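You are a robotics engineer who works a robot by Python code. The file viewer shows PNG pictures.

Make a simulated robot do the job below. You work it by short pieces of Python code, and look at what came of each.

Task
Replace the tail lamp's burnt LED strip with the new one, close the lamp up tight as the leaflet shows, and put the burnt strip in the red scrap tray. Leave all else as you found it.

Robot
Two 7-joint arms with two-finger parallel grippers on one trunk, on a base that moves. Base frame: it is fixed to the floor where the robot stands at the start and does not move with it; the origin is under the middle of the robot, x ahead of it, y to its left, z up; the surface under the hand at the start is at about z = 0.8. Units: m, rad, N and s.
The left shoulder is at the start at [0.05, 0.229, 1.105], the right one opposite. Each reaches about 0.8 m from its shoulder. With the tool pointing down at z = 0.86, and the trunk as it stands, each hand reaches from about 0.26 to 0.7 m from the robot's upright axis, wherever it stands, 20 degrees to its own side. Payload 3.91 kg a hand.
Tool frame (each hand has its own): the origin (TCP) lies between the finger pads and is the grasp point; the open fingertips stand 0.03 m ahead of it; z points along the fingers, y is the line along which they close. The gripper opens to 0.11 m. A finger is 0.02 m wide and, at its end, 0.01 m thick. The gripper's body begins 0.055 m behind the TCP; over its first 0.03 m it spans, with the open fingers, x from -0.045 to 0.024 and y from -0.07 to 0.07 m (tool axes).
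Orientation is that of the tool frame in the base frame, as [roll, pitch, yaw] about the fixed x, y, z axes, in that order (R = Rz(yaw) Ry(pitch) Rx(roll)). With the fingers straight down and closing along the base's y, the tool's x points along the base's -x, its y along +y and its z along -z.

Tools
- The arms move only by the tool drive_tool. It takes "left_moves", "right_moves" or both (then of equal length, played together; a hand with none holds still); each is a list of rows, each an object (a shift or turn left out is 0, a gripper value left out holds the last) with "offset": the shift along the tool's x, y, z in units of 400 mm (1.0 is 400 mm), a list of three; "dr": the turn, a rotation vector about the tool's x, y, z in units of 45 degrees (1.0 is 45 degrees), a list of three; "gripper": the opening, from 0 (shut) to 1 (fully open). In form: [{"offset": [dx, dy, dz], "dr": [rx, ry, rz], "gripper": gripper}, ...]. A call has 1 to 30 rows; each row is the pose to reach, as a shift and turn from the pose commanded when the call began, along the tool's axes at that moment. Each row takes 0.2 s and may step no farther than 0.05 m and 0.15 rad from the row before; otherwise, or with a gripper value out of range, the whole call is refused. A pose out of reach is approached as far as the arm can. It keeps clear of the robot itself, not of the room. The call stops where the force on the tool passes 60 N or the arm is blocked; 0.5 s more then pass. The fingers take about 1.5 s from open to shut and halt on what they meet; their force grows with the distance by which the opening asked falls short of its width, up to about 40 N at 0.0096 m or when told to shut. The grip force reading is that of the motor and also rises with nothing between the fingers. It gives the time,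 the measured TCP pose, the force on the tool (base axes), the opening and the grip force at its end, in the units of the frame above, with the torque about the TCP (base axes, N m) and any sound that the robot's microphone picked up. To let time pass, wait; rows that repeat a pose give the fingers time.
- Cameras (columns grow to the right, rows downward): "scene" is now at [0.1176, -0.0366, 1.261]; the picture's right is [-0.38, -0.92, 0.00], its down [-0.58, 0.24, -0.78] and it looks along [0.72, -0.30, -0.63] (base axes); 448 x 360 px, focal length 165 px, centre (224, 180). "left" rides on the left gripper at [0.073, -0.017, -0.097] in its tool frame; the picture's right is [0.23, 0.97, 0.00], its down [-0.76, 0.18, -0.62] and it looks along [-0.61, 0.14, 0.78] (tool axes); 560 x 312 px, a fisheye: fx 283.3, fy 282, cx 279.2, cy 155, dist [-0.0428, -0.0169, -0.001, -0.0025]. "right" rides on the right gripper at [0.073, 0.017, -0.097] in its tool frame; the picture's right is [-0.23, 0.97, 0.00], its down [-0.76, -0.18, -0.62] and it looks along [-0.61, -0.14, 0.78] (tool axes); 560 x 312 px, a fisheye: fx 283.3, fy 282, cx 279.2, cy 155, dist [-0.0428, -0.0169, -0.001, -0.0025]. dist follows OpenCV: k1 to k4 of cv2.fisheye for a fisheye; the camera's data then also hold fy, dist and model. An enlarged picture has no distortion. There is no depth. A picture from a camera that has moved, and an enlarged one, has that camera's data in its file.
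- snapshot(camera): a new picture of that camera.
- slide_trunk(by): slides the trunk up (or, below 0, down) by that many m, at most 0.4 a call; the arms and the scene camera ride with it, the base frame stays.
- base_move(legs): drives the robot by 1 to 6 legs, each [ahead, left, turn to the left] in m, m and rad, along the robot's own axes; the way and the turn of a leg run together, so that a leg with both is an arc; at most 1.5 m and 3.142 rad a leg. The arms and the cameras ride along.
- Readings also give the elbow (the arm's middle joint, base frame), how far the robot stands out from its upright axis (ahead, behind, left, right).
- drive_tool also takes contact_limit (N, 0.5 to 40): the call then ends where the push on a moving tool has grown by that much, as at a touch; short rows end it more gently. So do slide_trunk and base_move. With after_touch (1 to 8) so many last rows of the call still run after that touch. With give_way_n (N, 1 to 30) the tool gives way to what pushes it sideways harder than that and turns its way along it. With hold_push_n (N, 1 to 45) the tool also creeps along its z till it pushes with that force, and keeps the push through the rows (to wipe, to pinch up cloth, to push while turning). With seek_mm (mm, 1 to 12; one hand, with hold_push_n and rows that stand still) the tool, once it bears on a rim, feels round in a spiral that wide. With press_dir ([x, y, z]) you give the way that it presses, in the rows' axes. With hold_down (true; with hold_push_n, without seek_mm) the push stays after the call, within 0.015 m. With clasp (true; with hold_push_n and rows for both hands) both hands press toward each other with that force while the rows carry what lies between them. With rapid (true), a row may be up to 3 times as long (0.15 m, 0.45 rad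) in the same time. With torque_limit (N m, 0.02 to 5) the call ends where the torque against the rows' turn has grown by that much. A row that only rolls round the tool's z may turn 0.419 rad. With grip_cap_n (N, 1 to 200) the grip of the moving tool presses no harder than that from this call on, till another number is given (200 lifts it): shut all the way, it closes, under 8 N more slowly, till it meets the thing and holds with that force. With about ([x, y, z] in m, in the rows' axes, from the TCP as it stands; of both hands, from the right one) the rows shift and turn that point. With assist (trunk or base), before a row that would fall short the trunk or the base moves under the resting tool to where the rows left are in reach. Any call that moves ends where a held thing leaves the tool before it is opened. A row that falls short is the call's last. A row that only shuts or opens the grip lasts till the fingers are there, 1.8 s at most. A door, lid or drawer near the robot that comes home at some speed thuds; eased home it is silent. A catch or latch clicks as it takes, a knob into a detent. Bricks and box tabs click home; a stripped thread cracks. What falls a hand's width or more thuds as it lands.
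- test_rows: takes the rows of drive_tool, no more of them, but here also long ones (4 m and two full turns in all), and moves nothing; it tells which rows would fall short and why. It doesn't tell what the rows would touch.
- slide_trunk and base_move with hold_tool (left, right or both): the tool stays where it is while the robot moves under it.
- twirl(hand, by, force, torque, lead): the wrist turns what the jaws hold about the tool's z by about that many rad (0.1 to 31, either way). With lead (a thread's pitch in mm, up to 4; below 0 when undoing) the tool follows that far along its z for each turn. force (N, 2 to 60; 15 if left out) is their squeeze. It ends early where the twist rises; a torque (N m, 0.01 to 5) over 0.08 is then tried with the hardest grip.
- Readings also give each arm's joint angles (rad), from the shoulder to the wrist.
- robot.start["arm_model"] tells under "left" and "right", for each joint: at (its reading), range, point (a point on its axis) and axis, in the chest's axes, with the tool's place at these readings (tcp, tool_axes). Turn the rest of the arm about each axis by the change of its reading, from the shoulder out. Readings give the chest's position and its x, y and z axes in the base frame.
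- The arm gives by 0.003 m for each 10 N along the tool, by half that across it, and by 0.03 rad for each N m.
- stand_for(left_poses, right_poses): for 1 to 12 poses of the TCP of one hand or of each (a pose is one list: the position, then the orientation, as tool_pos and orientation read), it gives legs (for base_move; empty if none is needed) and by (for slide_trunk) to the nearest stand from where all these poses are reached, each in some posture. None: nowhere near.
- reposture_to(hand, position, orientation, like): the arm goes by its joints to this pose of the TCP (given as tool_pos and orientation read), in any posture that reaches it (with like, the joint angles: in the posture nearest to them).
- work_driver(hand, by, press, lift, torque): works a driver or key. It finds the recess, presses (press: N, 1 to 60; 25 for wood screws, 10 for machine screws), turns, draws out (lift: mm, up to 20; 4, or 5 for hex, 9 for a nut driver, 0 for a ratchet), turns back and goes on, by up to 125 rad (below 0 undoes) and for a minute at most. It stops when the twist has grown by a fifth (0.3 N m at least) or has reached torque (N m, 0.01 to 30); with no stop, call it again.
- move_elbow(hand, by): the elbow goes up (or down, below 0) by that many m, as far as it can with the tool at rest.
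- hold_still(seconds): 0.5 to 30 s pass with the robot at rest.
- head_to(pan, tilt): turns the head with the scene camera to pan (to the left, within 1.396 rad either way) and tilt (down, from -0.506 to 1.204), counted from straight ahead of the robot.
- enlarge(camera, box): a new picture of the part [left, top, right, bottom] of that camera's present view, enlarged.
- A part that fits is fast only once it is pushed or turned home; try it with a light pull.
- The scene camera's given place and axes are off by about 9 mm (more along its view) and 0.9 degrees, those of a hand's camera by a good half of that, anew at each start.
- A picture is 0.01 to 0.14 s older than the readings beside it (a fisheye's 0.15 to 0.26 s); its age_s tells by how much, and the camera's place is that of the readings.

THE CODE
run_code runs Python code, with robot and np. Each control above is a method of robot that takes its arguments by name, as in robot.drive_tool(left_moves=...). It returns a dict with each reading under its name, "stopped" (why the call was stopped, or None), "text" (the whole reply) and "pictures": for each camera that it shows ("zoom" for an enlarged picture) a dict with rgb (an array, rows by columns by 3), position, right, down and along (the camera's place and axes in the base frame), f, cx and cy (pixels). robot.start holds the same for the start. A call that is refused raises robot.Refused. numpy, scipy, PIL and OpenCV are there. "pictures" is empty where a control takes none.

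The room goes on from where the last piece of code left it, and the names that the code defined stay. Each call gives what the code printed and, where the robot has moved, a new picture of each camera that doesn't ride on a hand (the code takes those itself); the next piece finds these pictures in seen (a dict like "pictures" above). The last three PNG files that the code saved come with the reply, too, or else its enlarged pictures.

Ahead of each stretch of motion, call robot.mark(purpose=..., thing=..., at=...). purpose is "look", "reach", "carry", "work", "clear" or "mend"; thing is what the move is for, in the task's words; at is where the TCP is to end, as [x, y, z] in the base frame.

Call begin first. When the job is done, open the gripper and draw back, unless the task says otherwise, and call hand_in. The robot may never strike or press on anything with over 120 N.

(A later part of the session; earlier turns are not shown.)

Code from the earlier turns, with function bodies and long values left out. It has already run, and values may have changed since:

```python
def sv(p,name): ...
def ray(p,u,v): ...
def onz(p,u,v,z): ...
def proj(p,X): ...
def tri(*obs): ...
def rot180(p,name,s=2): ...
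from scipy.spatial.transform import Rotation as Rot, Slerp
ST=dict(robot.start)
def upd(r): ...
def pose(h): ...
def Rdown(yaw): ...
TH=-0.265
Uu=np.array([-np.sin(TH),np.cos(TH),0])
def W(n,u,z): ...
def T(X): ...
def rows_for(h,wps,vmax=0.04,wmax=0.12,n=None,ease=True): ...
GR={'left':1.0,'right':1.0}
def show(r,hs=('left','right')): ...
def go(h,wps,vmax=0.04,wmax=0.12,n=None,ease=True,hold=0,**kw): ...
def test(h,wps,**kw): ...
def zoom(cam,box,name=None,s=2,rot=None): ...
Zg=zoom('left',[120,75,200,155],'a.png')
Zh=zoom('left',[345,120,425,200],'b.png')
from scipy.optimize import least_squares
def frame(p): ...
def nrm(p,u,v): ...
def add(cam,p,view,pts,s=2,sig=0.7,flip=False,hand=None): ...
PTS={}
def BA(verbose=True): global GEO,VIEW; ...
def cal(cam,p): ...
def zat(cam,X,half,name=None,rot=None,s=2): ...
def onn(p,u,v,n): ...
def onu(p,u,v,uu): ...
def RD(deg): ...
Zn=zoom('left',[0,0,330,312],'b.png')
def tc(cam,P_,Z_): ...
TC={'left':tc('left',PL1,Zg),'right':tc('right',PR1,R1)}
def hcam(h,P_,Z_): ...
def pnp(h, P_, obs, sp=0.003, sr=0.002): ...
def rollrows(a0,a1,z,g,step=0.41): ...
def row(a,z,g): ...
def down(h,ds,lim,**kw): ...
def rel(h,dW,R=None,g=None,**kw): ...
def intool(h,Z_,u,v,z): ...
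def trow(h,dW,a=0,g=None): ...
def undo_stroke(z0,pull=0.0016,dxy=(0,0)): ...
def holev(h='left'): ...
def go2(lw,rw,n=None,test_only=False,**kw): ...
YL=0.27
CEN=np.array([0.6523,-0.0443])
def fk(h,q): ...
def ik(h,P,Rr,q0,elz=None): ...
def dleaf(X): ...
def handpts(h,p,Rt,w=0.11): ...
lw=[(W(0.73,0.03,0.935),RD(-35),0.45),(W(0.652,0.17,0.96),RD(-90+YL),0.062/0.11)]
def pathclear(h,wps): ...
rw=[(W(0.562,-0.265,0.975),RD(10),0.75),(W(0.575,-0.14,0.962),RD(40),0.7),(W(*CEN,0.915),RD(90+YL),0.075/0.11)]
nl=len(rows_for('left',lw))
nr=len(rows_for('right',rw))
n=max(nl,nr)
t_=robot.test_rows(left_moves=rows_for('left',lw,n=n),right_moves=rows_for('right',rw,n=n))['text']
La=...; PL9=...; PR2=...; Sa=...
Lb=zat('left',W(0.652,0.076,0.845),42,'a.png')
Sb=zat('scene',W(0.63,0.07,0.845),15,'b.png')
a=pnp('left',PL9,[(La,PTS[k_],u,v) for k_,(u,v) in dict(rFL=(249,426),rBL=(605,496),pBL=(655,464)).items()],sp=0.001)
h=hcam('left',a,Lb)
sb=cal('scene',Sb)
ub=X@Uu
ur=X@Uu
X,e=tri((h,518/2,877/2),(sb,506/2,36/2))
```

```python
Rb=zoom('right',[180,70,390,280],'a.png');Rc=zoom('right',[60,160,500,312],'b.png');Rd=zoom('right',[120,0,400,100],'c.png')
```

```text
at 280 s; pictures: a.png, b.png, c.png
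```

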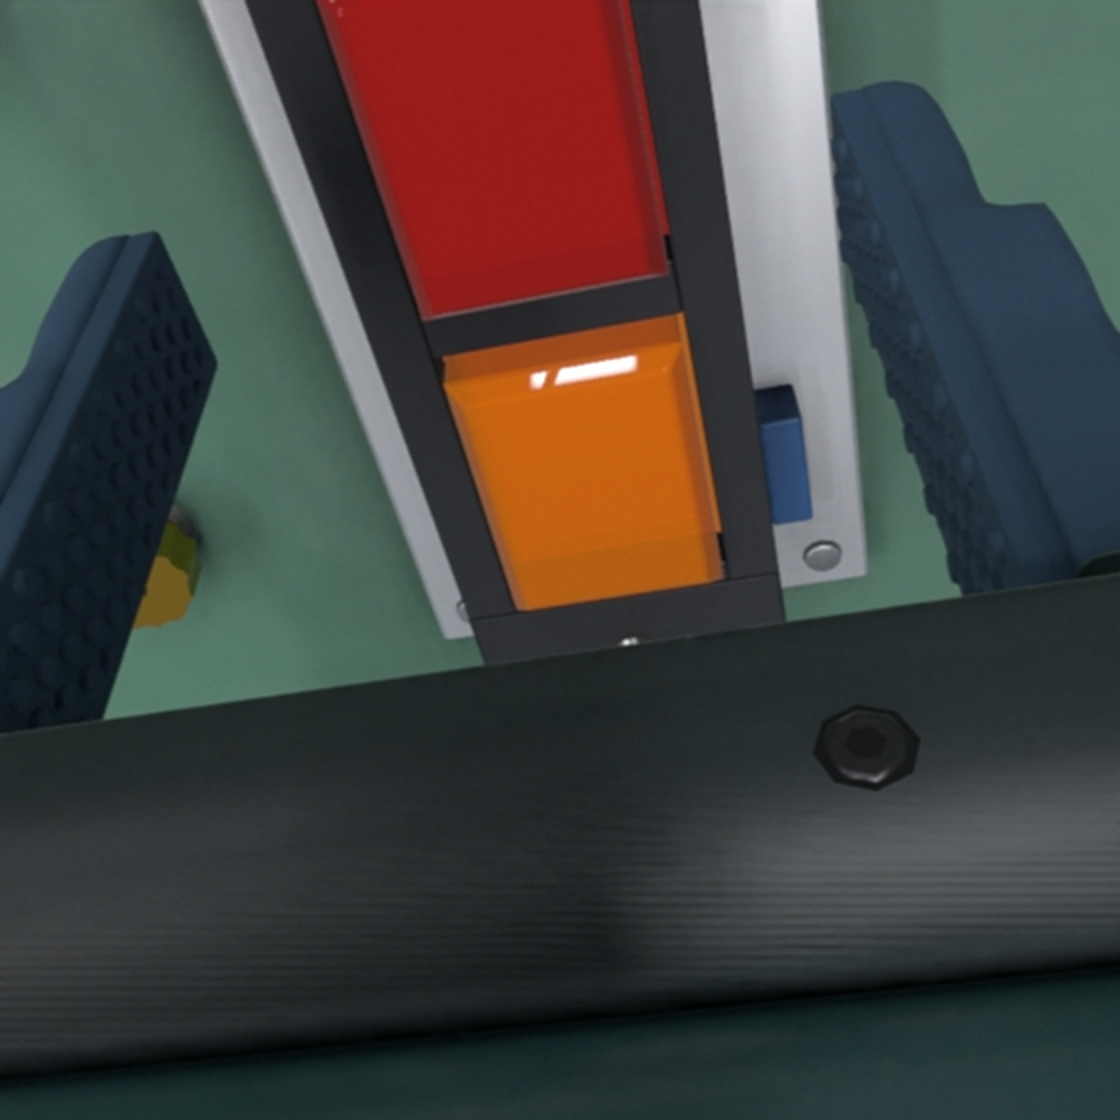

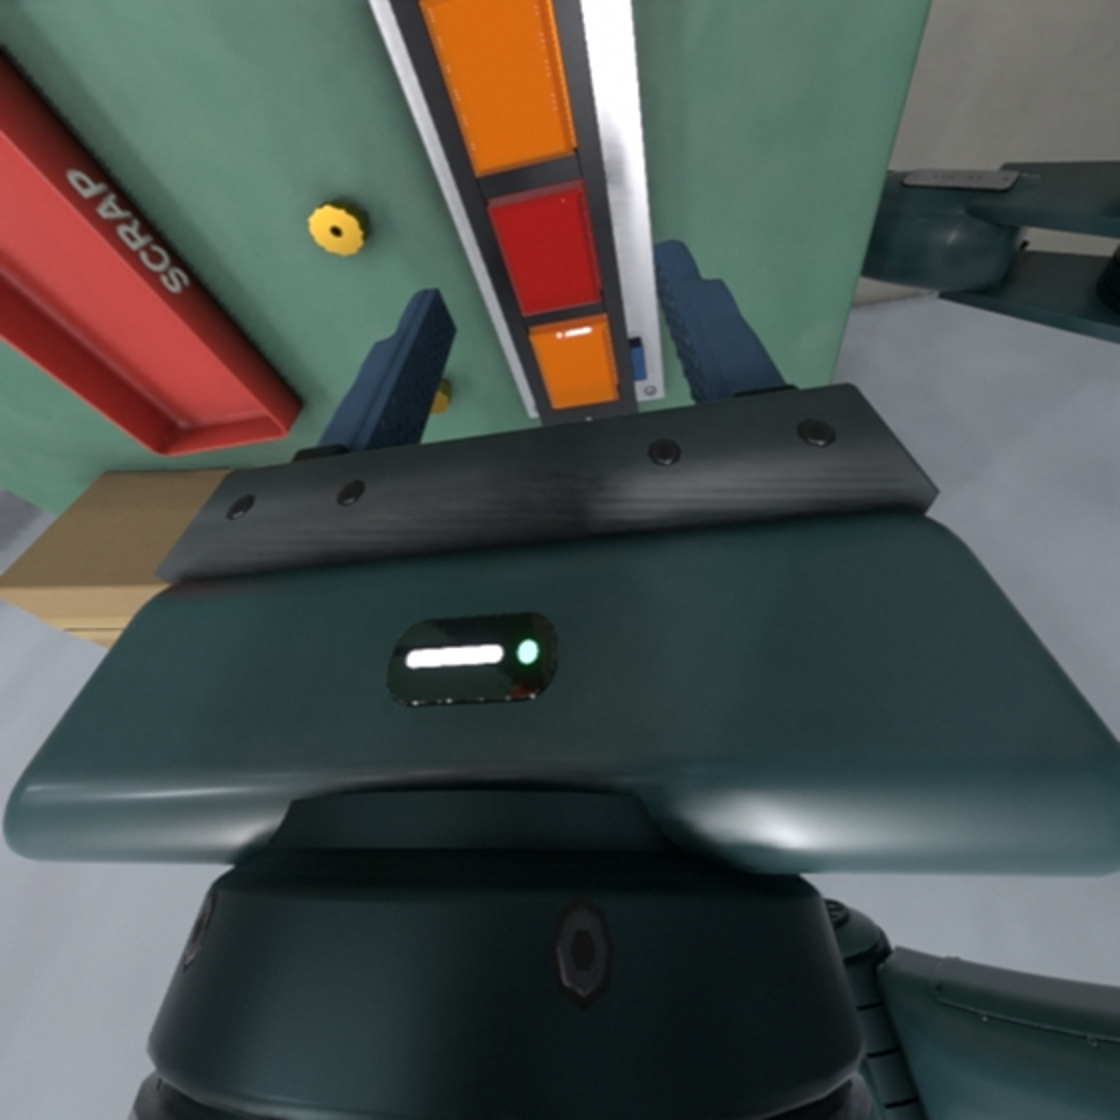

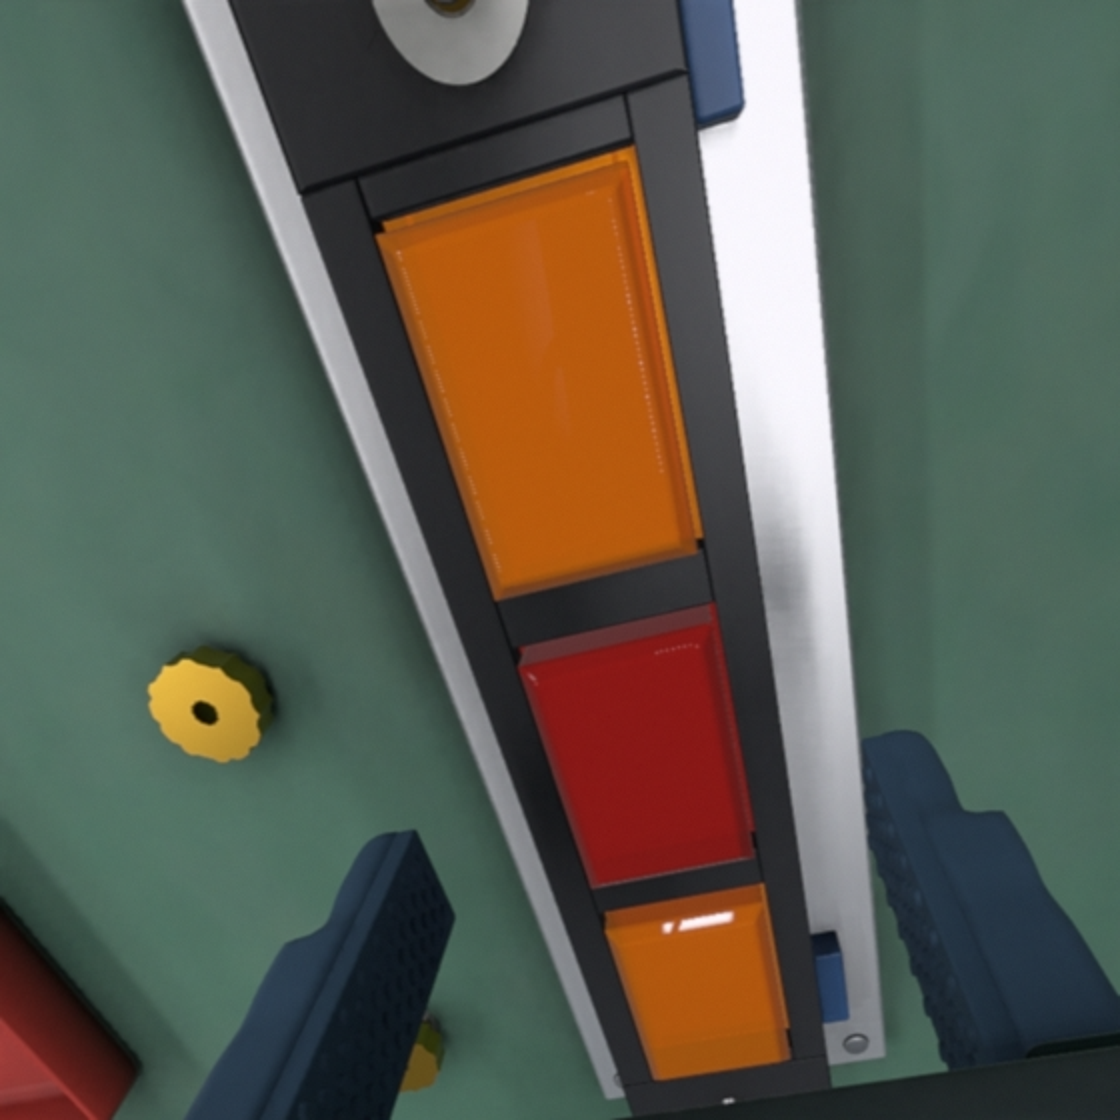

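```python
I0=(np.zeros(3),Rot.identity())
obsT=[('left',Zg,'tA',1,-1,655,340),('left',Zg,'tA',-1,-1,669,696),('left',Zh,'tA',1,1,298,226),('left',Zh,'tA',-1,1,130,540),
('left',La,'tC',1,-1,219,350),('left',La,'tC',1,1,781,467),('left',La,'tC',-1,1,728,598),
('left',Zn,'so',0,-1,333,649),('left',Zn,'si',0,-1,440,661),('left',Zn,'si',0,1,657,686),('left',Zn,'so',0,1,731,694),
('left',Zn,'c1',0,-1,318,612),('left',Zn,'c1',0,1,742,666),('left',Zn,'c2',0,-1,236,697),('left',Zn,'c2',0,1,785,745),
('right',Rb,'tB',1,-1,159,233),('right',Rb,'tB',-1,-1,217,364),('right',Rb,'tB',1,1,832,96),('right',Rb,'si',0,1,867,744),
('right',Rc,'so',0,-1,240,507),('right',Rc,'si',0,-1,351,492),('right',Rc,'si',0,1,664,452),('right',Rc,'so',0,1,816,432),
('right',Rc,'c1',0,-1,229,470),('right',Rc,'c1',0,1,851,383),('right',Rc,'c2',0,-1,157,573),('right',Rc,'c2',0,1,938,491)]
TC0={k:v for k,v in TC.items()}
def setTC(x):
    for i,h in enumerate(('left','right')): TC[h]=(TC0[h][0]+x[6*i:6*i+3],Rot.from_rotvec(x[6*i+3:6*i+6])*TC0[h][1])
g0=np.array([0.056,0.0395,0.032, GEO[3],GEO[4],GEO[5],GEO[6], 0.023,0.056,-0.056, 0.023,0.056,-0.073,GEO[0]])
gs=np.array([0.0003,0.003,0.003,0.0005,0.0003,0.0003,0.0005,0.003,0.005,0.003,0.003,0.005,0.005,0.0003])
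def fT(x):
    setTC(x);g=x[12:];o=[]
    for h,Z_,k_,sx,sy,u,v in obsT:
        X={'tA':[sx*g[13],sy*g[0],0.03],'tB':[sx*g[13],sy*g[1],0.03],'tC':[sx*g[13],sy*g[2],0.03],'so':[g[3],sy*g[5],g[6]],'si':[g[3],sy*g[4],g[6]],'c1':[g[7],sy*g[8],g[9]],'c2':[g[10],sy*g[11],g[12]]}[k_]
        o.append((proj(hcam(h,I0,Z_),X)-[u/2,v/2])/max(0.6,Z_['f']*0.001))
    return np.concatenate(o+[(g-g0)/gs,x[:3]/0.0005,x[3:6]/0.001,x[6:9]/0.003,x[9:12]/0.006])
s=least_squares(fT,np.r_[np.zeros(12),g0],x_scale=1e-3);setTC(s.x);print(s.x,np.round(s.fun[:2*len(obsT)],1))
zb=PR2[0][2]-0.8555
seam={'RB':(Rd,300,193),'RF':(Rd,688,71),'LB':(Rb,470,619),'LF':(Rb,778,572)}
P_={k_:intool('right',Z_,u,v,zb) for k_,(Z_,u,v) in seam.items()};print(P_)
a=pnp('right',PR2,[(Rb,PTS['rFL'],822,556),(Rb,PTS['pFL'],866,574),(Rb,PTS['pBL'],443,638),(Rd,onz(cal('scene',Sa),0,0,0)*0+W(0.7600,-0.0590,0.8150),205,712)],sp=0.001);print(T(a[0]),np.degrees((a[1]*Rdown(TH).inv()).as_rotvec()))
print({k_:T(onz(hcam('right',a,Z_),u/2,v/2,0.8555)) for k_,(Z_,u,v) in seam.items()})
sa=cal('scene',Sa);print([T(onz(sa,u/2,v/2,0.8555)) for u,v in((76,491),(90,364),(774,492),(738,365),(159,491),(691,492))])
```

```text
[ 0.     -0.      0.0001 -0.0001  0.0001 -0.0003  0.0001 -0.0002 -0.0002
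 -0.0008  0.002  -0.0023  0.056   0.0388  0.0315  0.0236  0.0251  0.0458
 -0.0646  0.0231  0.0545 -0.056   0.0225  0.0551 -0.0744  0.0096] [ 0.1  0.5  0.   0.2  0.3 -0.   0.3 -0.3  0.   0.2  0.3 -0.1 -0.1 -0.6
  0.3  0.   0.5  0.2 -0.2 -0.   0.1  0.4 -1.2 -1.1 -0.9  1.1 -0.2  0.3
 -0.4 -1.1 -0.6 -0.8  0.9 -0.   0.4  0.6 -0.   0.3  0.3 -0.6 -0.3 -0.
  0.3 -0.5  0.2 -0.2  0.1  1.1 -0.8 -0.8 -0.3  0.5 -0.2 -0.1]
{'RB': array([ 0.0943, -0.0283,  0.0603]), 'RF': array([0.0941, 0.0275, 0.0603]), 'LB': array([-0.0918, -0.0283,  0.0603]), 'LF': array([-0.0916,  0.027 ,  0.0603])}
pnp d(T) [0.0017 0.0001 0.0005] rot [ 0.0009 -0.0007 -0.002 ] res [-1.   0.1 -1.1  0.6  2.   0.6 -0.4 -1.1]
[ 0.6526 -0.0429  0.9163] [ 0.4898  0.0589 90.5068]
{'RB': array([ 0.6813, -0.1367,  0.8555]), 'RF': array([ 0.6255, -0.1371,  0.8555]), 'LB': array([0.6798, 0.0499, 0.8555]), 'LF': array([0.6243, 0.0496, 0.8555])}
[array([0.6247, 0.0779, 0.8555]), array([0.68  , 0.0787, 0.8555]), array([ 0.6253, -0.166 ,  0.8555]), array([ 0.6806, -0.1656,  0.8555]), array([0.6248, 0.0489, 0.8555]), array([ 0.6252, -0.137 ,  0.8555])]
at 280 s; pictures: none, as the robot has not moved
```

```python
r=rel('right',W(0.0,-0.0008,0.8788-0.9162),R=RD(90.45),g=0.066/0.11,vmax=0.012,contact_limit=5)
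PR3=pose('right');Rd2=zoom('right',[120,0,400,200],'a.png');Lb2=zoom('left',[200,110,330,230],'b.png');Sd=zat('scene',W(0.63,-0.044,0.85),22,'c.png')
```

```text
t 282.1 stopped: None
  right T [ 0.6522 -0.0427  0.8778] rot(deg) [-0.02 -0.16 90.39] F [0.2, -0.4, 0.3] M [-0.03, 0.0, -0.01] w 0.0664 g 0.1 elb [ 0.6105 -0.3413  1.0419]
   ["right joints allow a turn about the tool's z of: [3.142, -2.793]"]
at 282 s; pictures: scene, a.png, b.png, c.png
```

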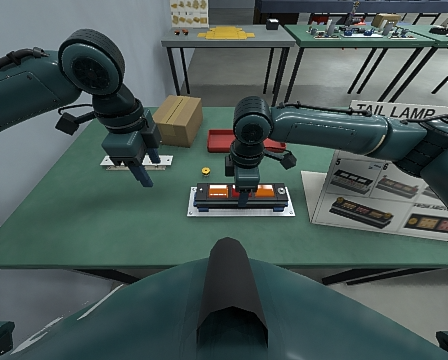

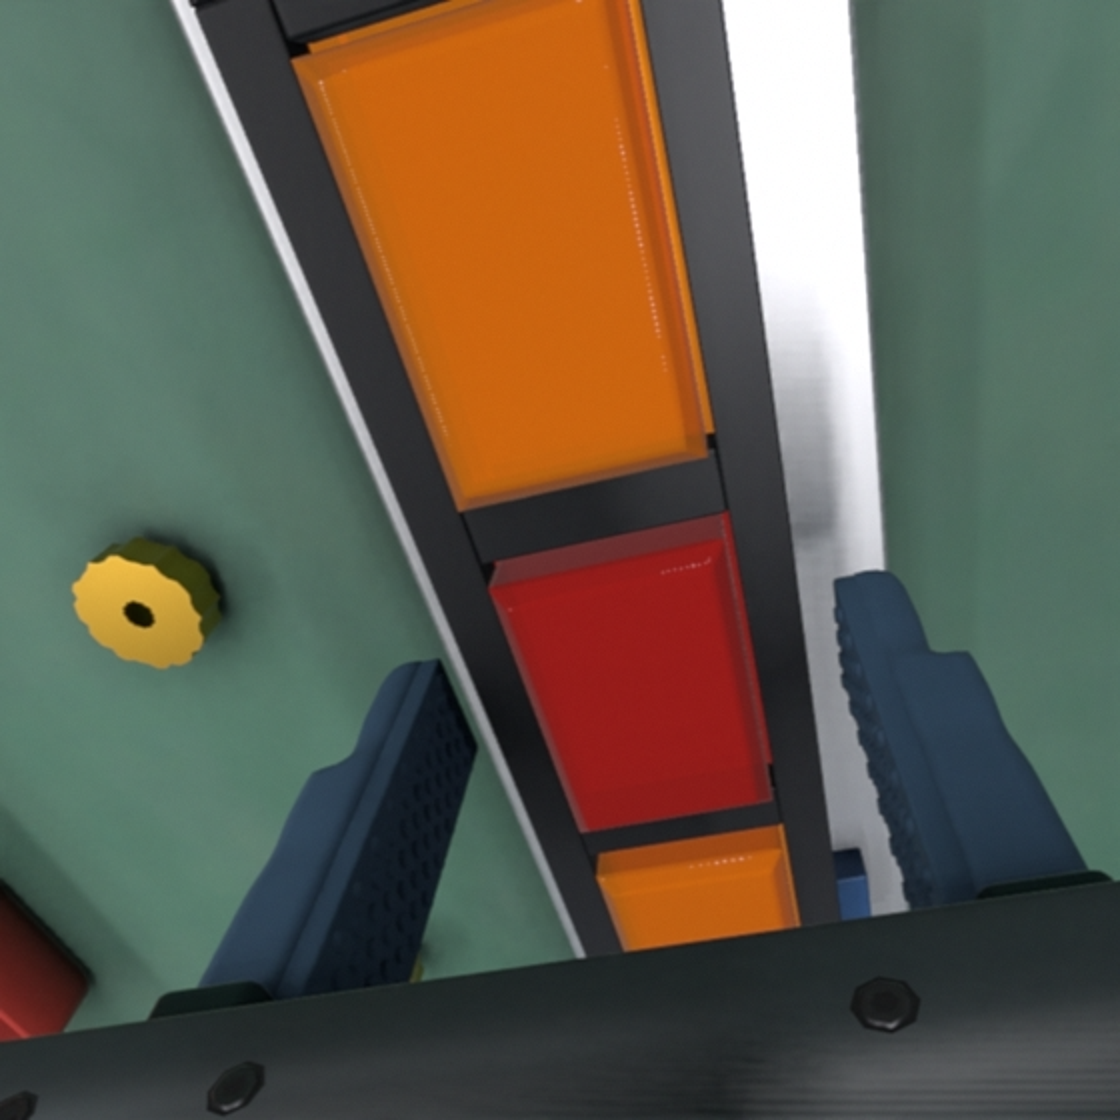

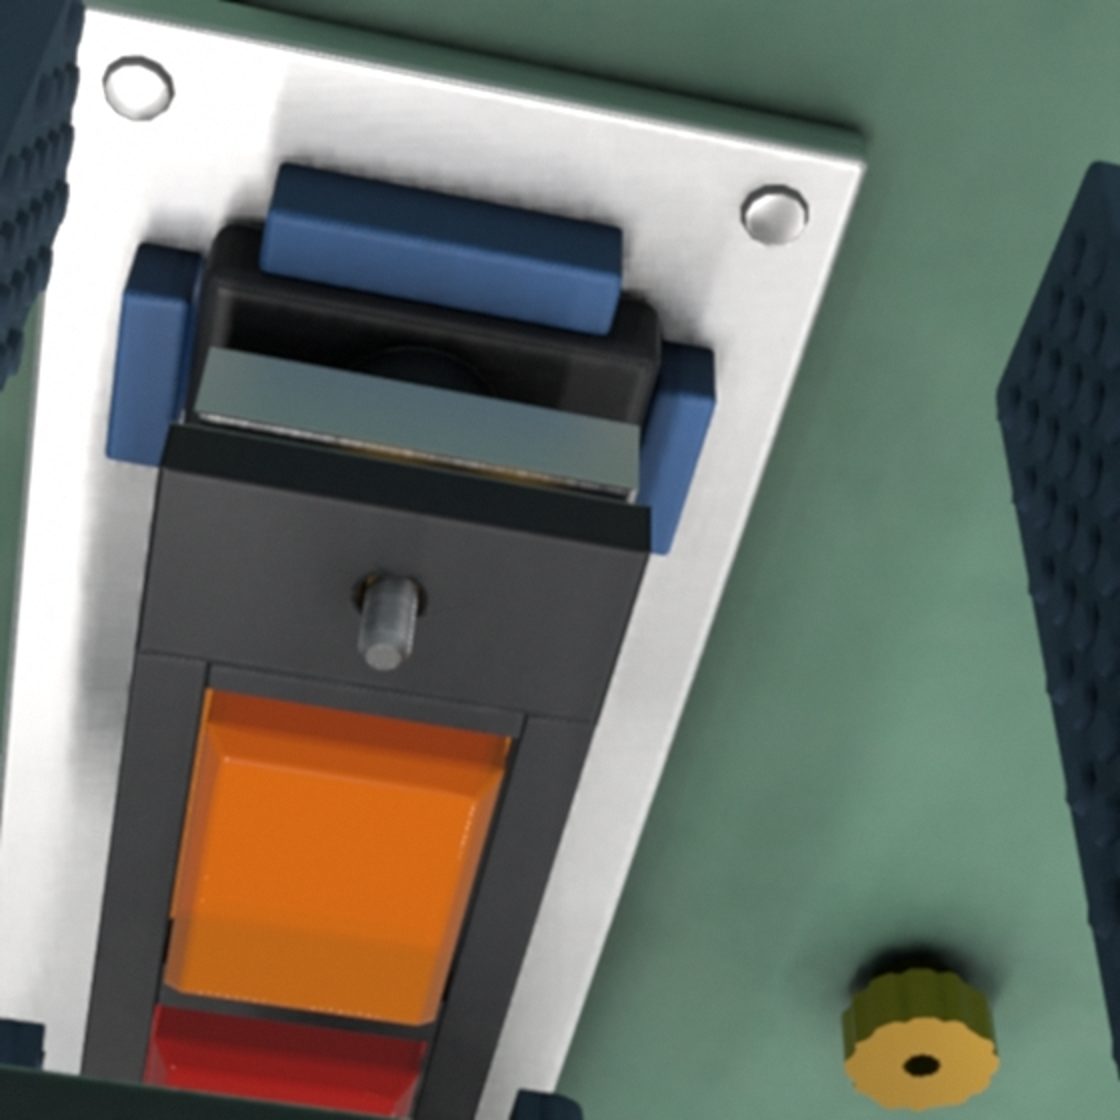

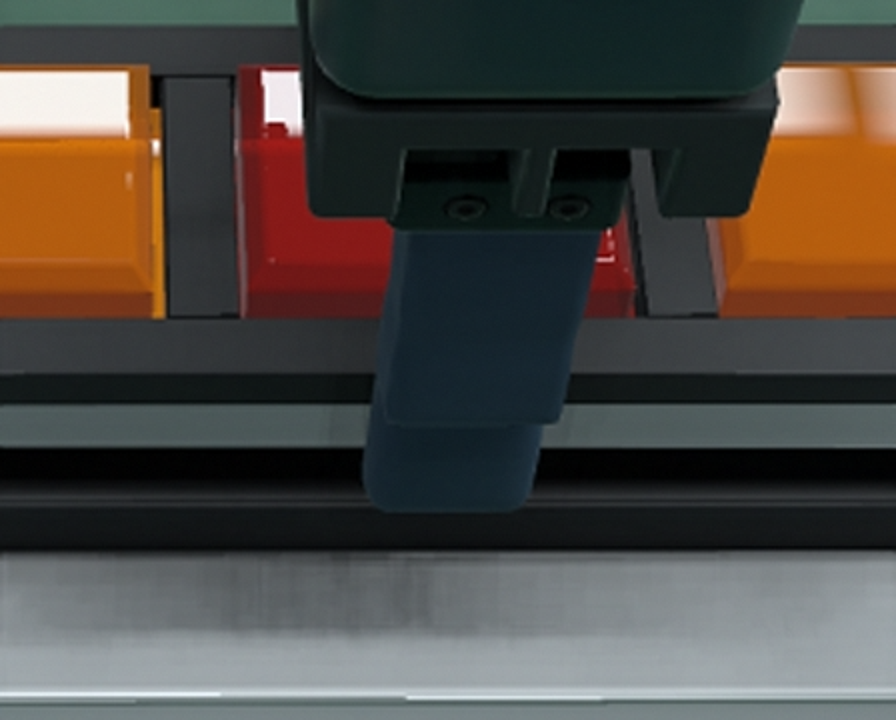

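```python
from scipy.ndimage import map_coordinates,gaussian_filter1d
def edge_pts(h,Z_,P_,A_,B_,nvec,sign,rng=0.003,n=12,ch=None):
    """find an edge near the 3D segment A_-B_ (same frame as pose P_), scanning along nvec; sign=+1: gets brighter along nvec"""
    c=hcam(h,P_,Z_) if h!='scene' else cal('scene',Z_);im=np.asarray(Z_['rgb']).astype(float);im=im.mean(2) if ch is None else im@np.array(ch,float);out=[]
    ts=np.linspace(-rng,rng,121)
    for s_ in np.linspace(0,1,n):
        X=np.array(A_)*(1-s_)+np.array(B_)*s_;uv=np.array([proj(c,X+t*np.array(nvec)) for t in ts])
        if uv.min()<2 or uv[:,0].max()>im.shape[1]-2 or uv[:,1].max()>im.shape[0]-2: continue
        v=map_coordinates(im,[uv[:,1]-0.5,uv[:,0]-0.5],order=1);g=sign*gaussian_filter1d(v,3,order=1)
        i=np.argmax(g[5:-5])+5;w=np.clip(g[max(0,i-8):i+9]-g[i]*0.5,0,None);t=(ts[max(0,i-8):i+9]@w)/w.sum();out.append(X+t*np.array(nvec))
    return np.array(out)
def barpose(h,Z_,z,w,x0,x1,sign=1,ch=None,rng=0.003):
    f=edge_pts(h,Z_,I0,[x0,w/2,z],[x1,w/2,z],[0,1,0],sign,ch=ch,rng=rng);b=edge_pts(h,Z_,I0,[x0,-w/2,z],[x1,-w/2,z],[0,-1,0],sign,ch=ch,rng=rng)
    pf=np.polyfit(f[:,0],f[:,1],1);pb=np.polyfit(b[:,0],b[:,1],1)
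    print('width',round(pf[1]-pb[1],5),'dw/dx',round(pf[0]-pb[0],4),'yc',round((pf[1]+pb[1])/2,5),'yaw(deg)',round(np.degrees((pf[0]+pb[0])/2),3),'rms',np.std(np.polyval(pf,f[:,0])-f[:,1]).round(5),np.std(np.polyval(pb,b[:,0])-b[:,1]).round(5));return pf,pb
barpose('right',Rd,0.0607,0.0557,-0.05,0.09)
barpose('right',Rd2,0.0230,0.0557,-0.04,0.08);
```

```text
width 0.05603 dw/dx 0.0047 yc -0.00054 yaw(deg) 0.052 rms 0.00011 2e-05
width 0.05559 dw/dx 0.0026 yc 0.0001 yaw(deg) 0.065 rms 1e-05 2e-05
at 282 s; pictures: none, as the robot has not moved
```

```python
r=upd(robot.drive_tool(right_moves=[{'gripper':0.0}],grip_cap_n=22));GR['right']=0;show(r,('right',))
PB0=pose('right');RB0=zoom('right',[120,0,400,200],'a.png');barpose('right',RB0,0.0234,0.0557,-0.04,0.08)
robot.mark(purpose='carry',thing='bezel',at=list(W(0.55,-0.043,0.829)))
r=down('right',[-0.002,-0.005,-0.009,-0.014,-0.019,-0.024,-0.028],3.0)
PB1=pose('right');RB1=zoom('right',[120,0,400,200],'a.png');barpose('right',RB1,0.0234,0.0557,-0.04,0.08)
Lb3=zoom('left',[200,110,330,230],'b.png');Sa2=zoom('scene',[185,150,305,225],'c.png')
```

```text
t 283.1 stopped: None
  right T [ 0.6523 -0.0428  0.8776] rot(deg) [-0.02 -0.16 90.39] F [0.3, -0.1, -0.4] M [-0.04, 0.0, -0.02] w 0.0552 g 18.9 elb [ 0.6105 -0.3413  1.0419]
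   ["right joints allow a turn about the tool's z of: [3.142, -2.793]"]
width 0.05655 dw/dx -0.0004 yc -0.00022 yaw(deg) 0.083 rms 0.00033 0.00032
t 284.9 stopped: None
  right T [ 0.6522 -0.0461  0.9069] rot(deg) [-0.02 -0.16 90.39] F [0.6, -0.2, -1.0] M [0.04, 0.02, -0.01] w 0.0551 g 19.4 elb [ 0.6115 -0.3439  1.062 ]
   ["right joints allow a turn about the tool's z of: [3.142, -2.793]"]
width 0.05647 dw/dx 0.0006 yc -0.00025 yaw(deg) 0.056 rms 0.00015 0.00027
at 285 s; pictures: scene, a.png, b.png, c.png
```

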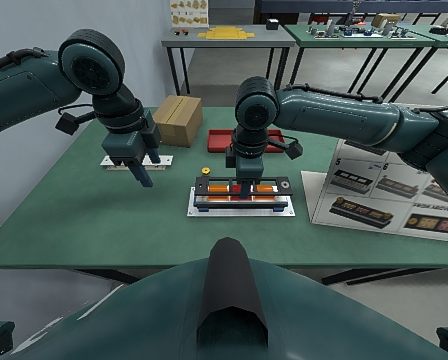

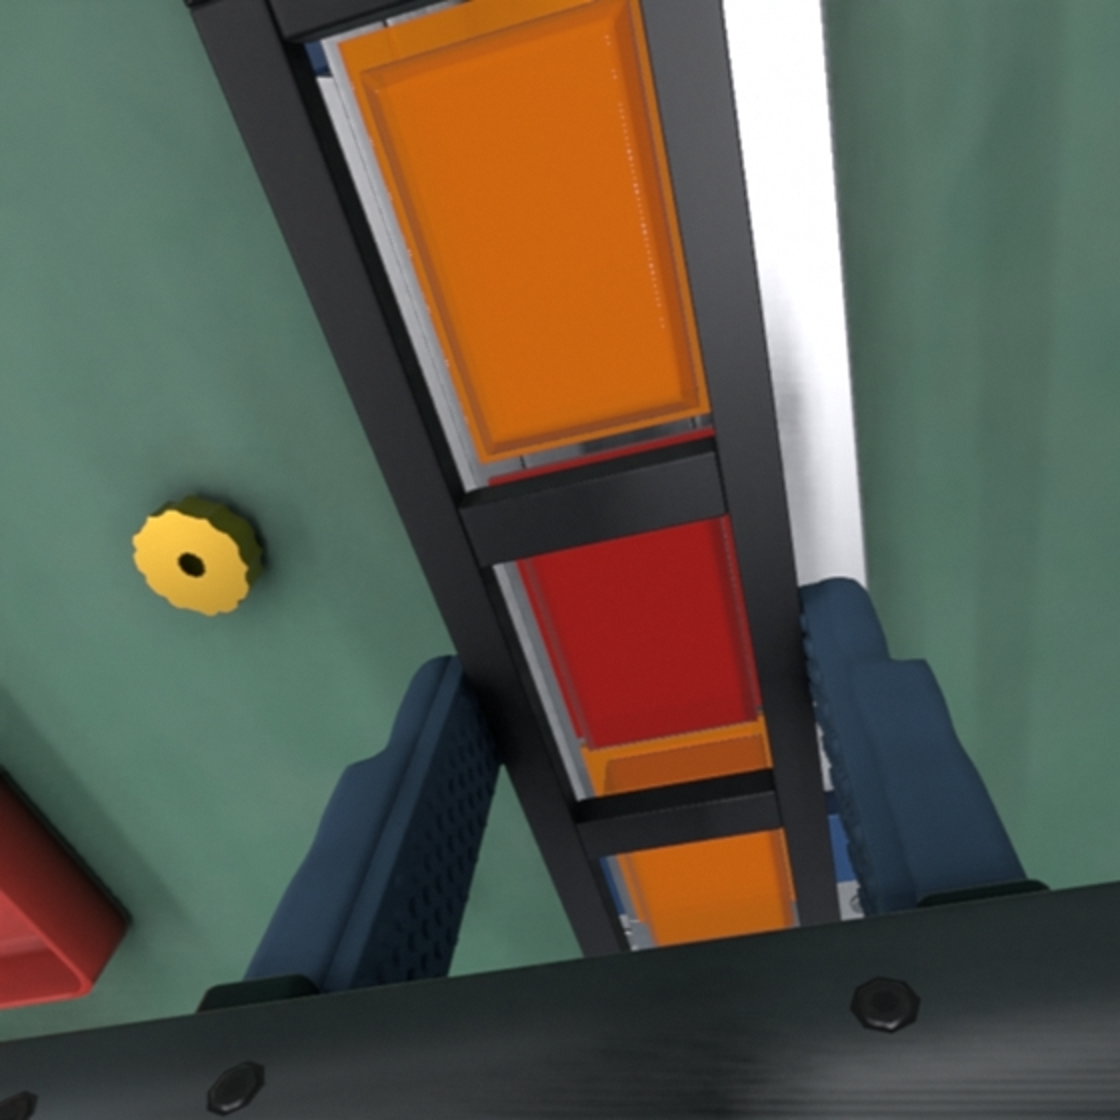

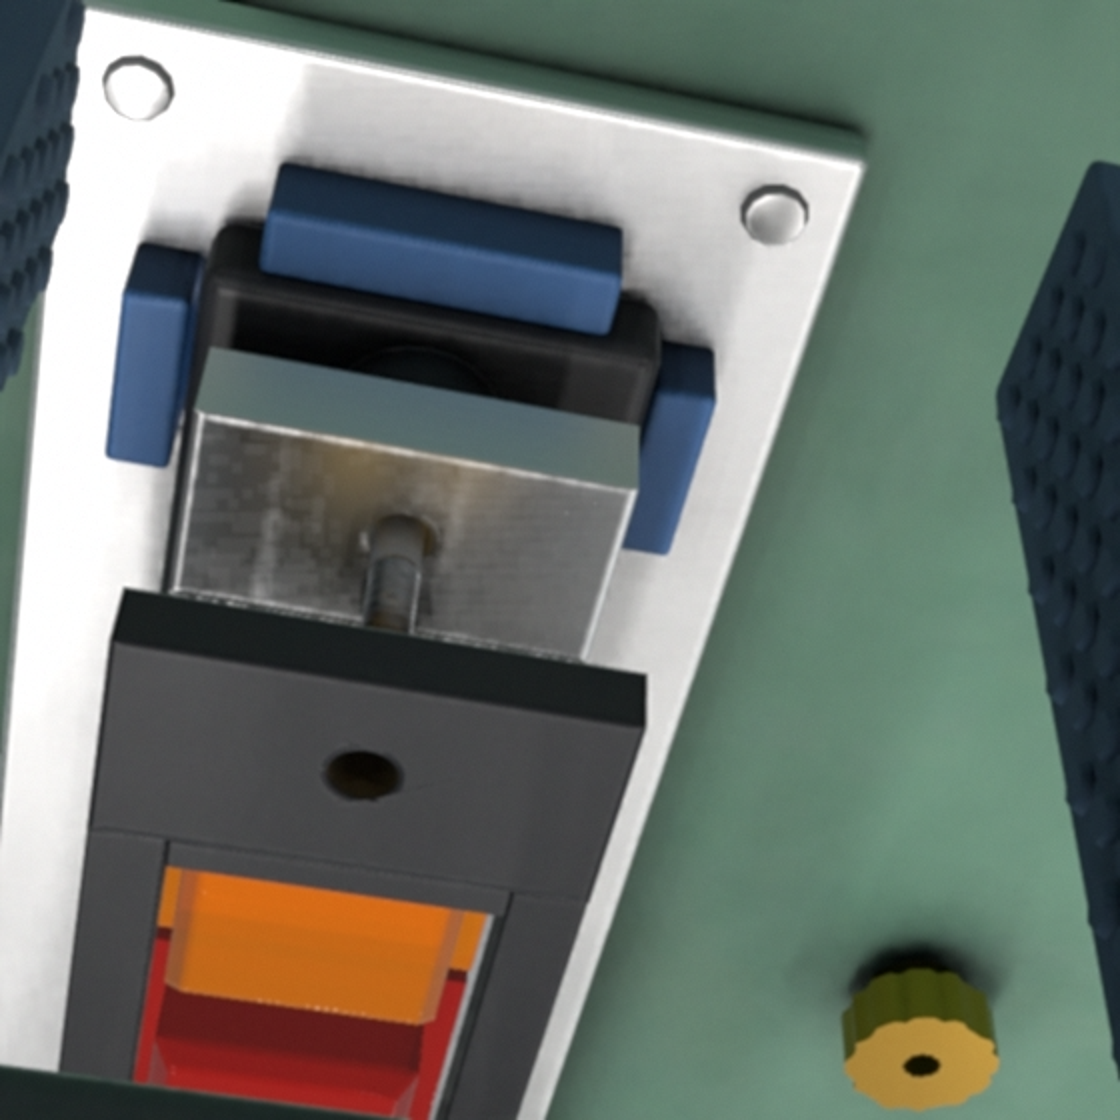

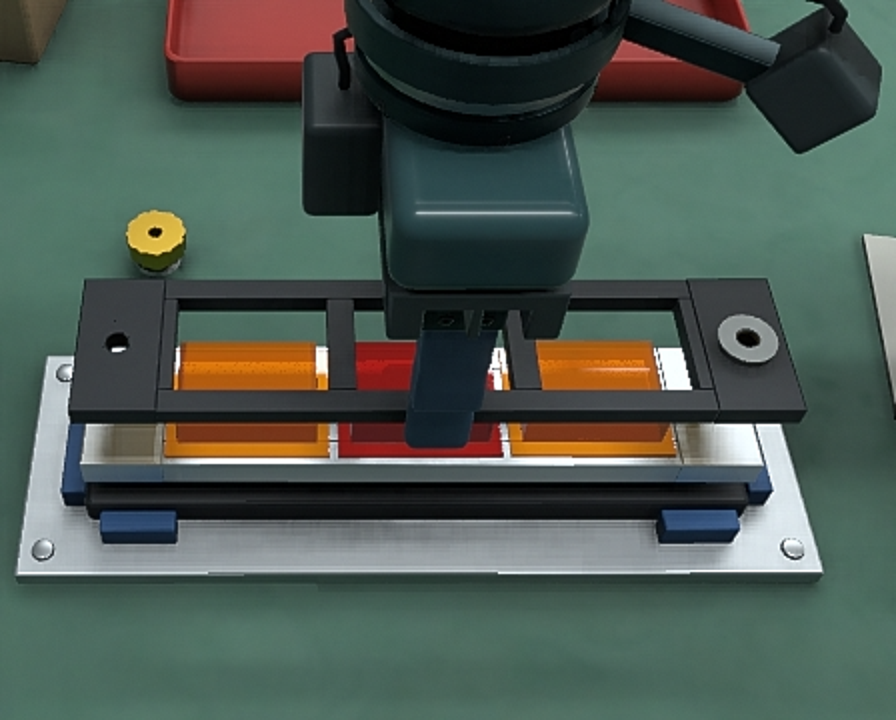

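```python
NT=W(0.7600,-0.0590,0.8150)
for P_,Z_,uv in((PR3,Rd2,(138,613)),(PB1,RB1,(191,564))):
    print(T(NT-onz(hcam('right',P_,Z_),uv[0]/2,uv[1]/2,0.815)+P_[0]))
p,q=pose('right')
wps=[(p+W(-0.05,0,0.0),None,None),(p+W(-0.09,0,-0.02),None,None),(p+W(-0.100,0,-0.045),None,None),(p+W(-0.100,0,-0.068),None,None)]
t_=test('right',wps+[(p+W(-0.1,0,-0.08),None,None)],vmax=0.018)['text']
if t_.startswith('every row'):
    r=go('right',wps,vmax=0.018)
    r=down('right',[0.002,0.004,0.005,0.006,0.007,0.008,0.009,0.010,0.011,0.012],2.0)
    PB2=pose('right');RB2=zoom('right',[120,0,400,200],'a.png');Sa3=zoom('scene',[185,170,305,255],'c.png')
```

```text
[ 0.6537 -0.0424  0.8778]
[ 0.6513 -0.0439  0.9069]
every row is in reach
t 287.2 stopped: None
  right T [ 0.5513 -0.0441  0.8385] rot(deg) [-0.09 -0.05 90.39] F [-0.9, -0.6, -0.6] M [-0.02, 0.02, -0.02] w 0.0551 g 19.4 elb [ 0.6    -0.3413  1.0123]
   ["right joints allow a turn about the tool's z of: [2.967, -3.316]"]
t 289.6 stopped: stopped in row 9 (right hand): the force on the tool changed by as much as was asked; the commanded pose now lies on the row's line, as far along as the tool got
  right T [ 0.5517 -0.0452  0.8305] rot(deg) [ 0.03 -0.13 90.39] F [0.4, 0.1, 0.3] M [0.0, 0.04, -0.03] w 0.0551 g 19.8 elb [ 0.5968 -0.3419  1.0098]
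   ["right joints allow a turn about the tool's z of: [2.967, -3.316]", "stopped in row 9 (right hand): the force on the tool changed by as much as was asked; the commanded pose now lies on the row's line, as far along as the tool got"]
at 290 s; pictures: scene, a.png, c.png
```

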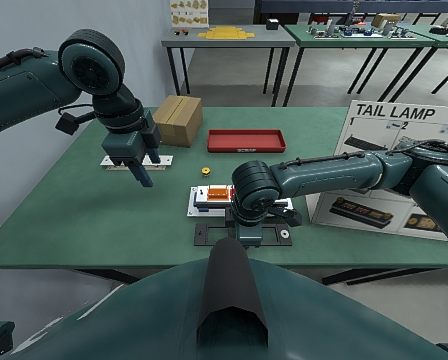

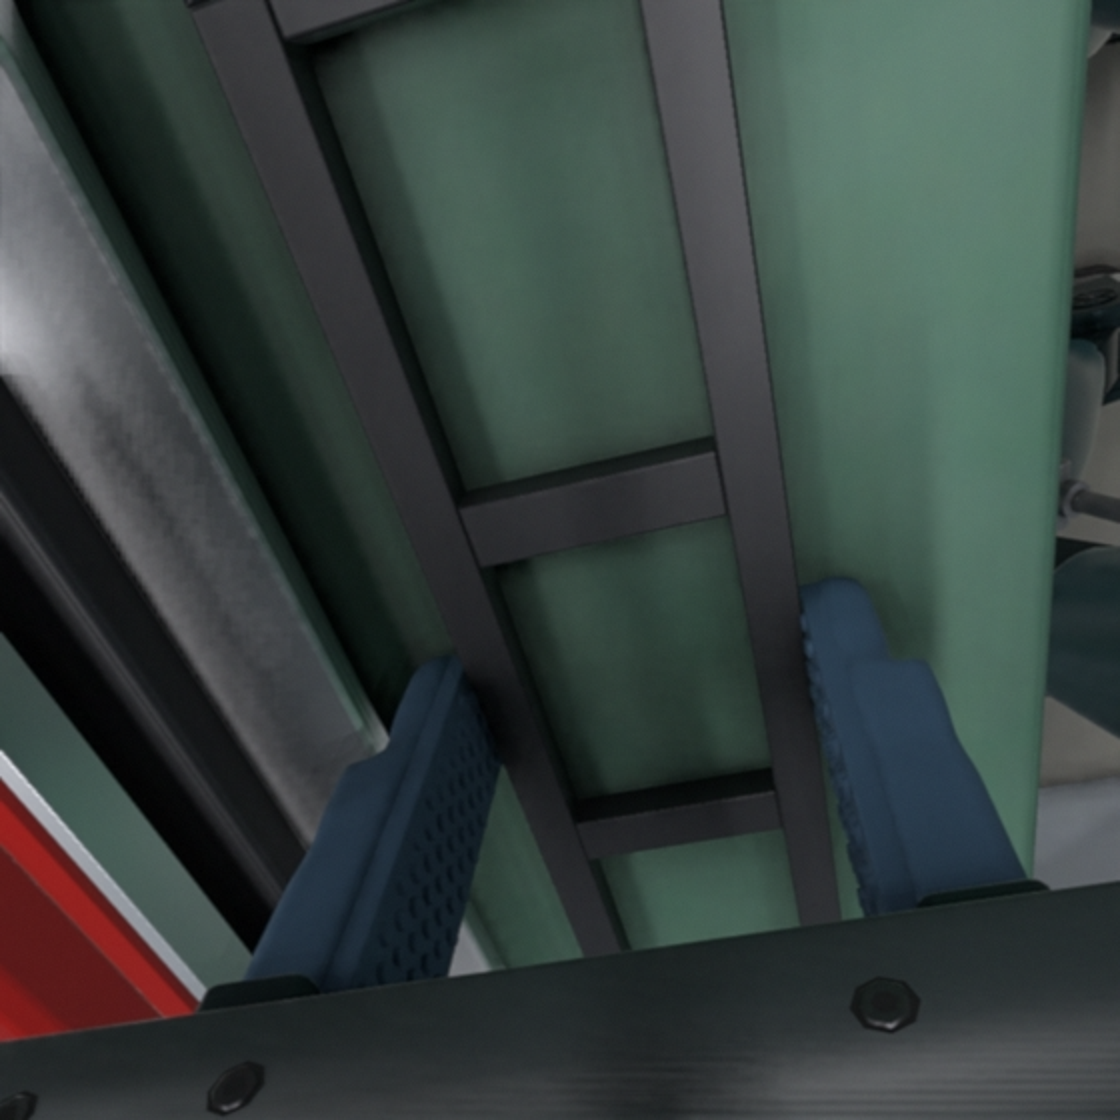

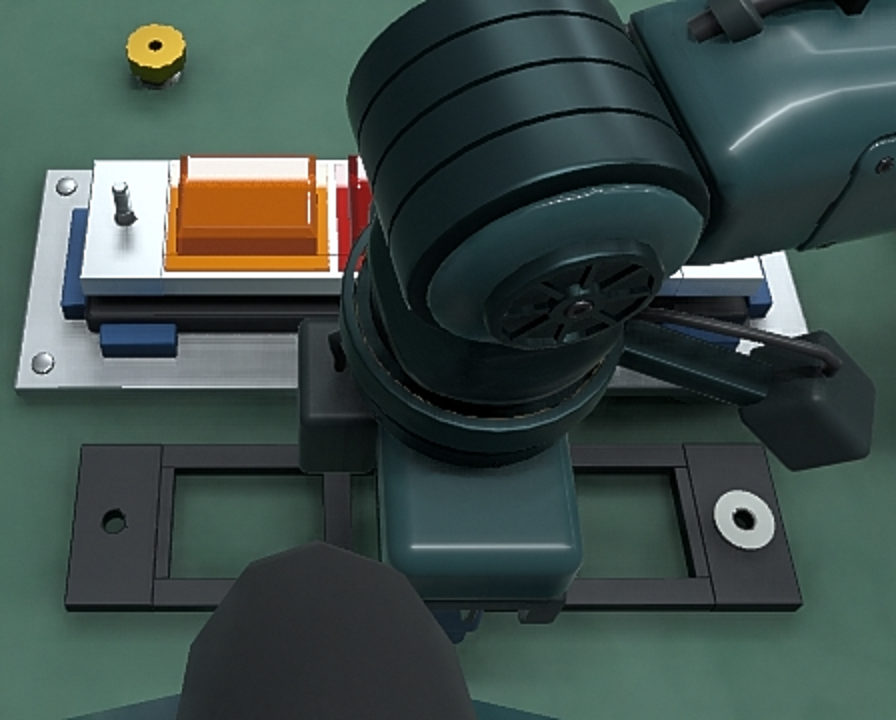

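```python
robot.mark(purpose='reach',thing='reflector with lenses',at=list(W(*CEN,0.865)))
G66=0.066/0.11
r=upd(robot.drive_tool(right_moves=[row(0,0,G66)]));GR['right']=G66
p,q=pose('right')
r=go('right',[(p+W(0,0,0.035),None,None),(p+W(0.022,0,0.068),None,None),(p+W(0.085,0,0.072),None,None),(p+W(0.1005,0.0005,0.068),None,None)],vmax=0.03)
PR4=pose('right');Re=zoom('right',[120,0,400,200],'a.png');Sa4=zoom('scene',[185,165,305,255],'c.png')
```

```text
t 292.0 stopped: None
  right T [ 0.6541 -0.0445  0.9   ] rot(deg) [-0.2  -0.11 90.45] F [0.1, 0.6, -0.1] M [-0.01, 0.03, -0.02] w 0.0664 g 0.0 elb [ 0.6088 -0.3396  1.0529]
   ["right joints allow a turn about the tool's z of: [3.142, -2.793]"]
at 292 s; pictures: scene, a.png, c.png
```

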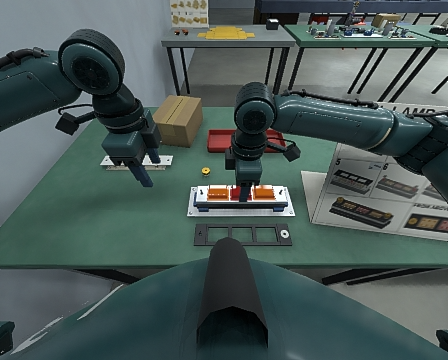

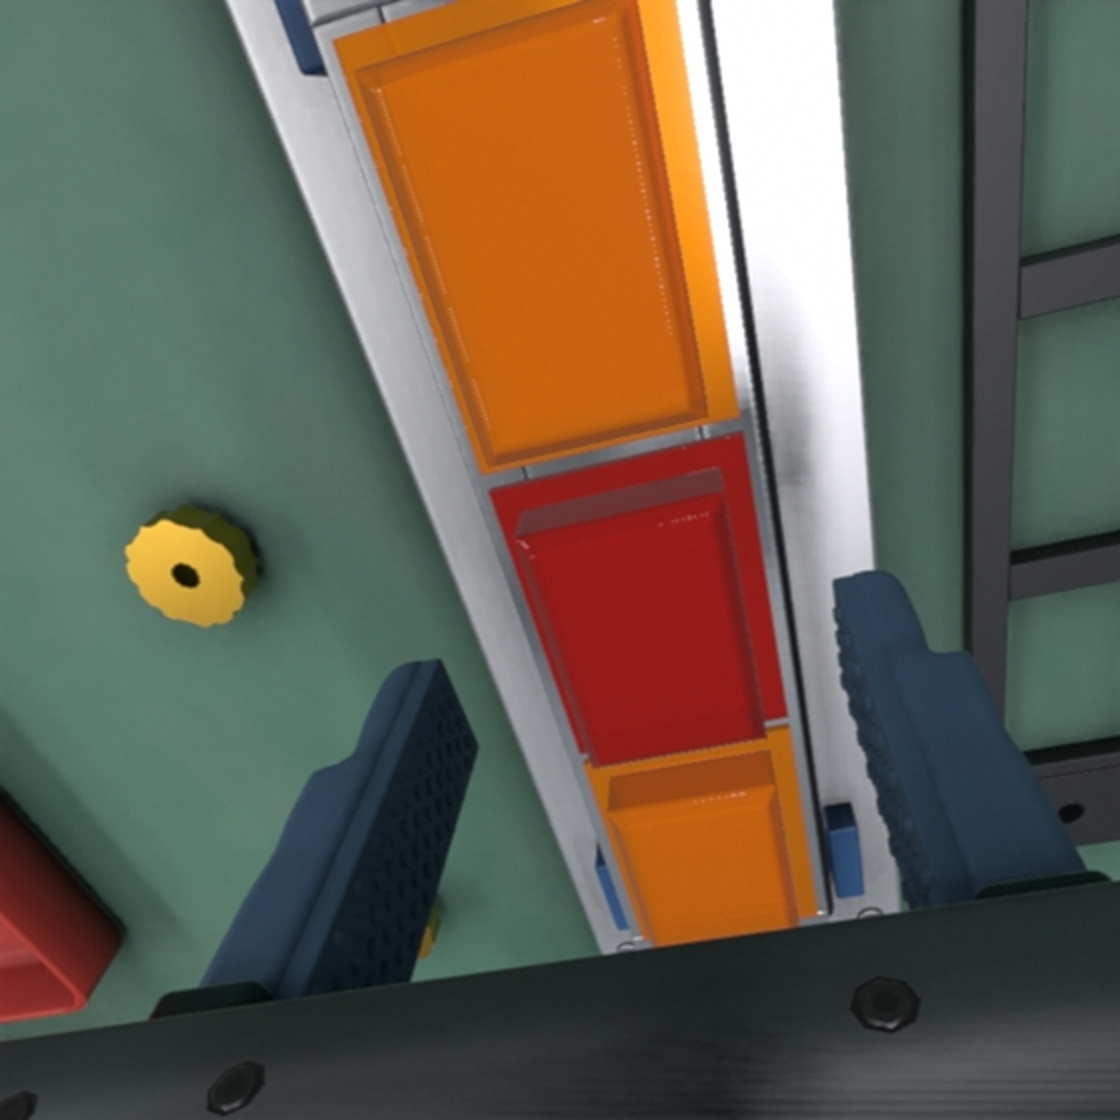

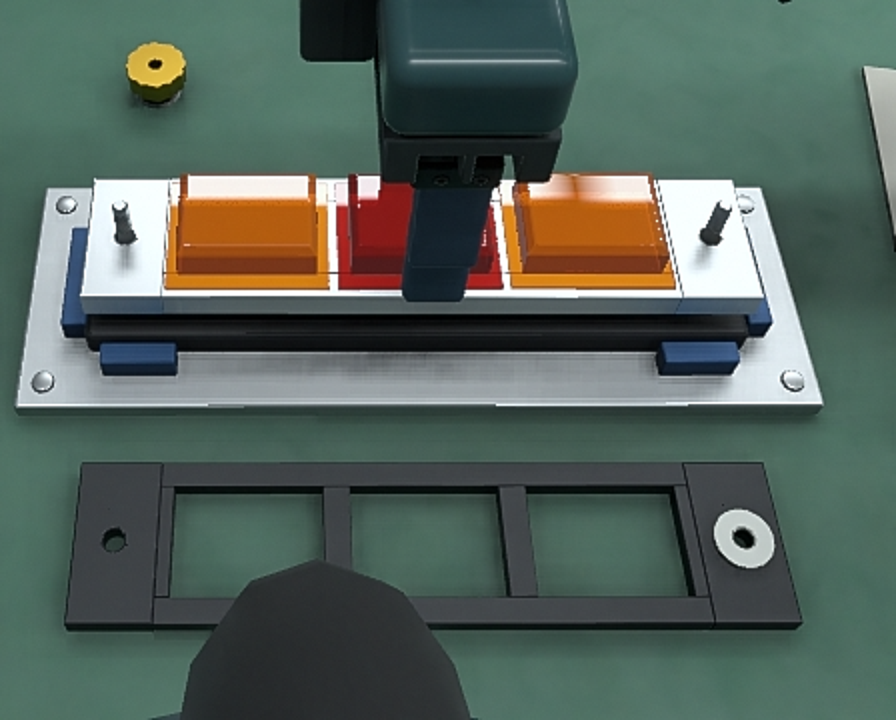

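```python
def line(h,Z_,z,y,x0,x1,sign,rng=0.002,ch=None,n=12):
    f=edge_pts(h,Z_,I0,[x0,y,z],[x1,y,z],[0,np.sign(y),0],sign,rng=rng,ch=ch,n=n);pf=np.polyfit(f[:,0],f[:,1],1)
    print('y0',round(pf[1],5),'yaw',round(np.degrees(pf[0]),3),'rms',np.std(np.polyval(pf,f[:,0])-f[:,1]).round(5));return pf
zr=0.899-0.8455
line('right',Re,zr,0.0265,-0.07,0.085,-1)
line('right',Re,zr,-0.0255,0.0,0.085,-1,rng=0.0015)
print([intool('right',Re,u,v,zr-0.0023) for u,v in((489,489),(744,433),(787,717),(579,756))])
print(T(NT-onz(hcam('right',PR4,Re),185/2,575/2,0.815)+PR4[0]))
```

```text
y0 0.02657 yaw 0.082 rms 9e-05
code57:10: RuntimeWarning: invalid value encountered in scalar divide
  i=np.argmax(g[5:-5])+5;w=np.clip(g[max(0,i-8):i+9]-g[i]*0.5,0,None);t=(ts[max(0,i-8):i+9]@w)/w.sum();out.append(X+t*np.array(nvec))
Traceback (most recent call last):
  File "code61", line 6, in <module>
    line('right',Re,zr,-0.0255,0.0,0.085,-1,rng=0.0015)
    ~~~~^^^^^^^^^^^^^^^^^^^^^^^^^^^^^^^^^^^^^^^^^^^^^^^
  File "code61", line 2, in line
    f=edge_pts(h,Z_,I0,[x0,y,z],[x1,y,z],[0,np.sign(y),0],sign,rng=rng,ch=ch,n=n);pf=np.polyfit(f[:,0],f[:,1],1)
                                                                                     ~~~~~~~~~~^^^^^^^^^^^^^^^^^
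numpy.linalg.LinAlgError: SVD did not converge in Linear Least Squares
at 292 s; pictures: none, as the robot has not moved
```

```python
print([intool('right',Re,u,v,zr-0.0023) for u,v in((489,489),(744,433),(787,717),(579,756))])
r=rel('right',W(-0.0006,0.0,0.8625-0.8993),vmax=0.012,contact_limit=5)
PR5=pose('right');Rf=zoom('right',[120,0,400,200],'a.png');line('right',Rf,0.017,0.026,0.02,0.075,-1)
```

```text
[array([ 0.0296, -0.0217,  0.0512]), array([0.0292, 0.0239, 0.0512]), array([-0.0296,  0.0237,  0.0512]), array([-0.0301, -0.0222,  0.0512])]
t 293.9 stopped: None
  right T [ 0.6523 -0.0429  0.8621] rot(deg) [-0.17 -0.17 90.45] F [-0.5, -0.5, 0.0] M [-0.02, -0.06, -0.02] w 0.0664 g 0.1 elb [ 0.6068 -0.3386  1.0331]
   ["right joints allow a turn about the tool's z of: [3.142, -2.793]"]
y0 0.02682 yaw 0.047 rms 4e-05
at 294 s; pictures: scene, a.png
```

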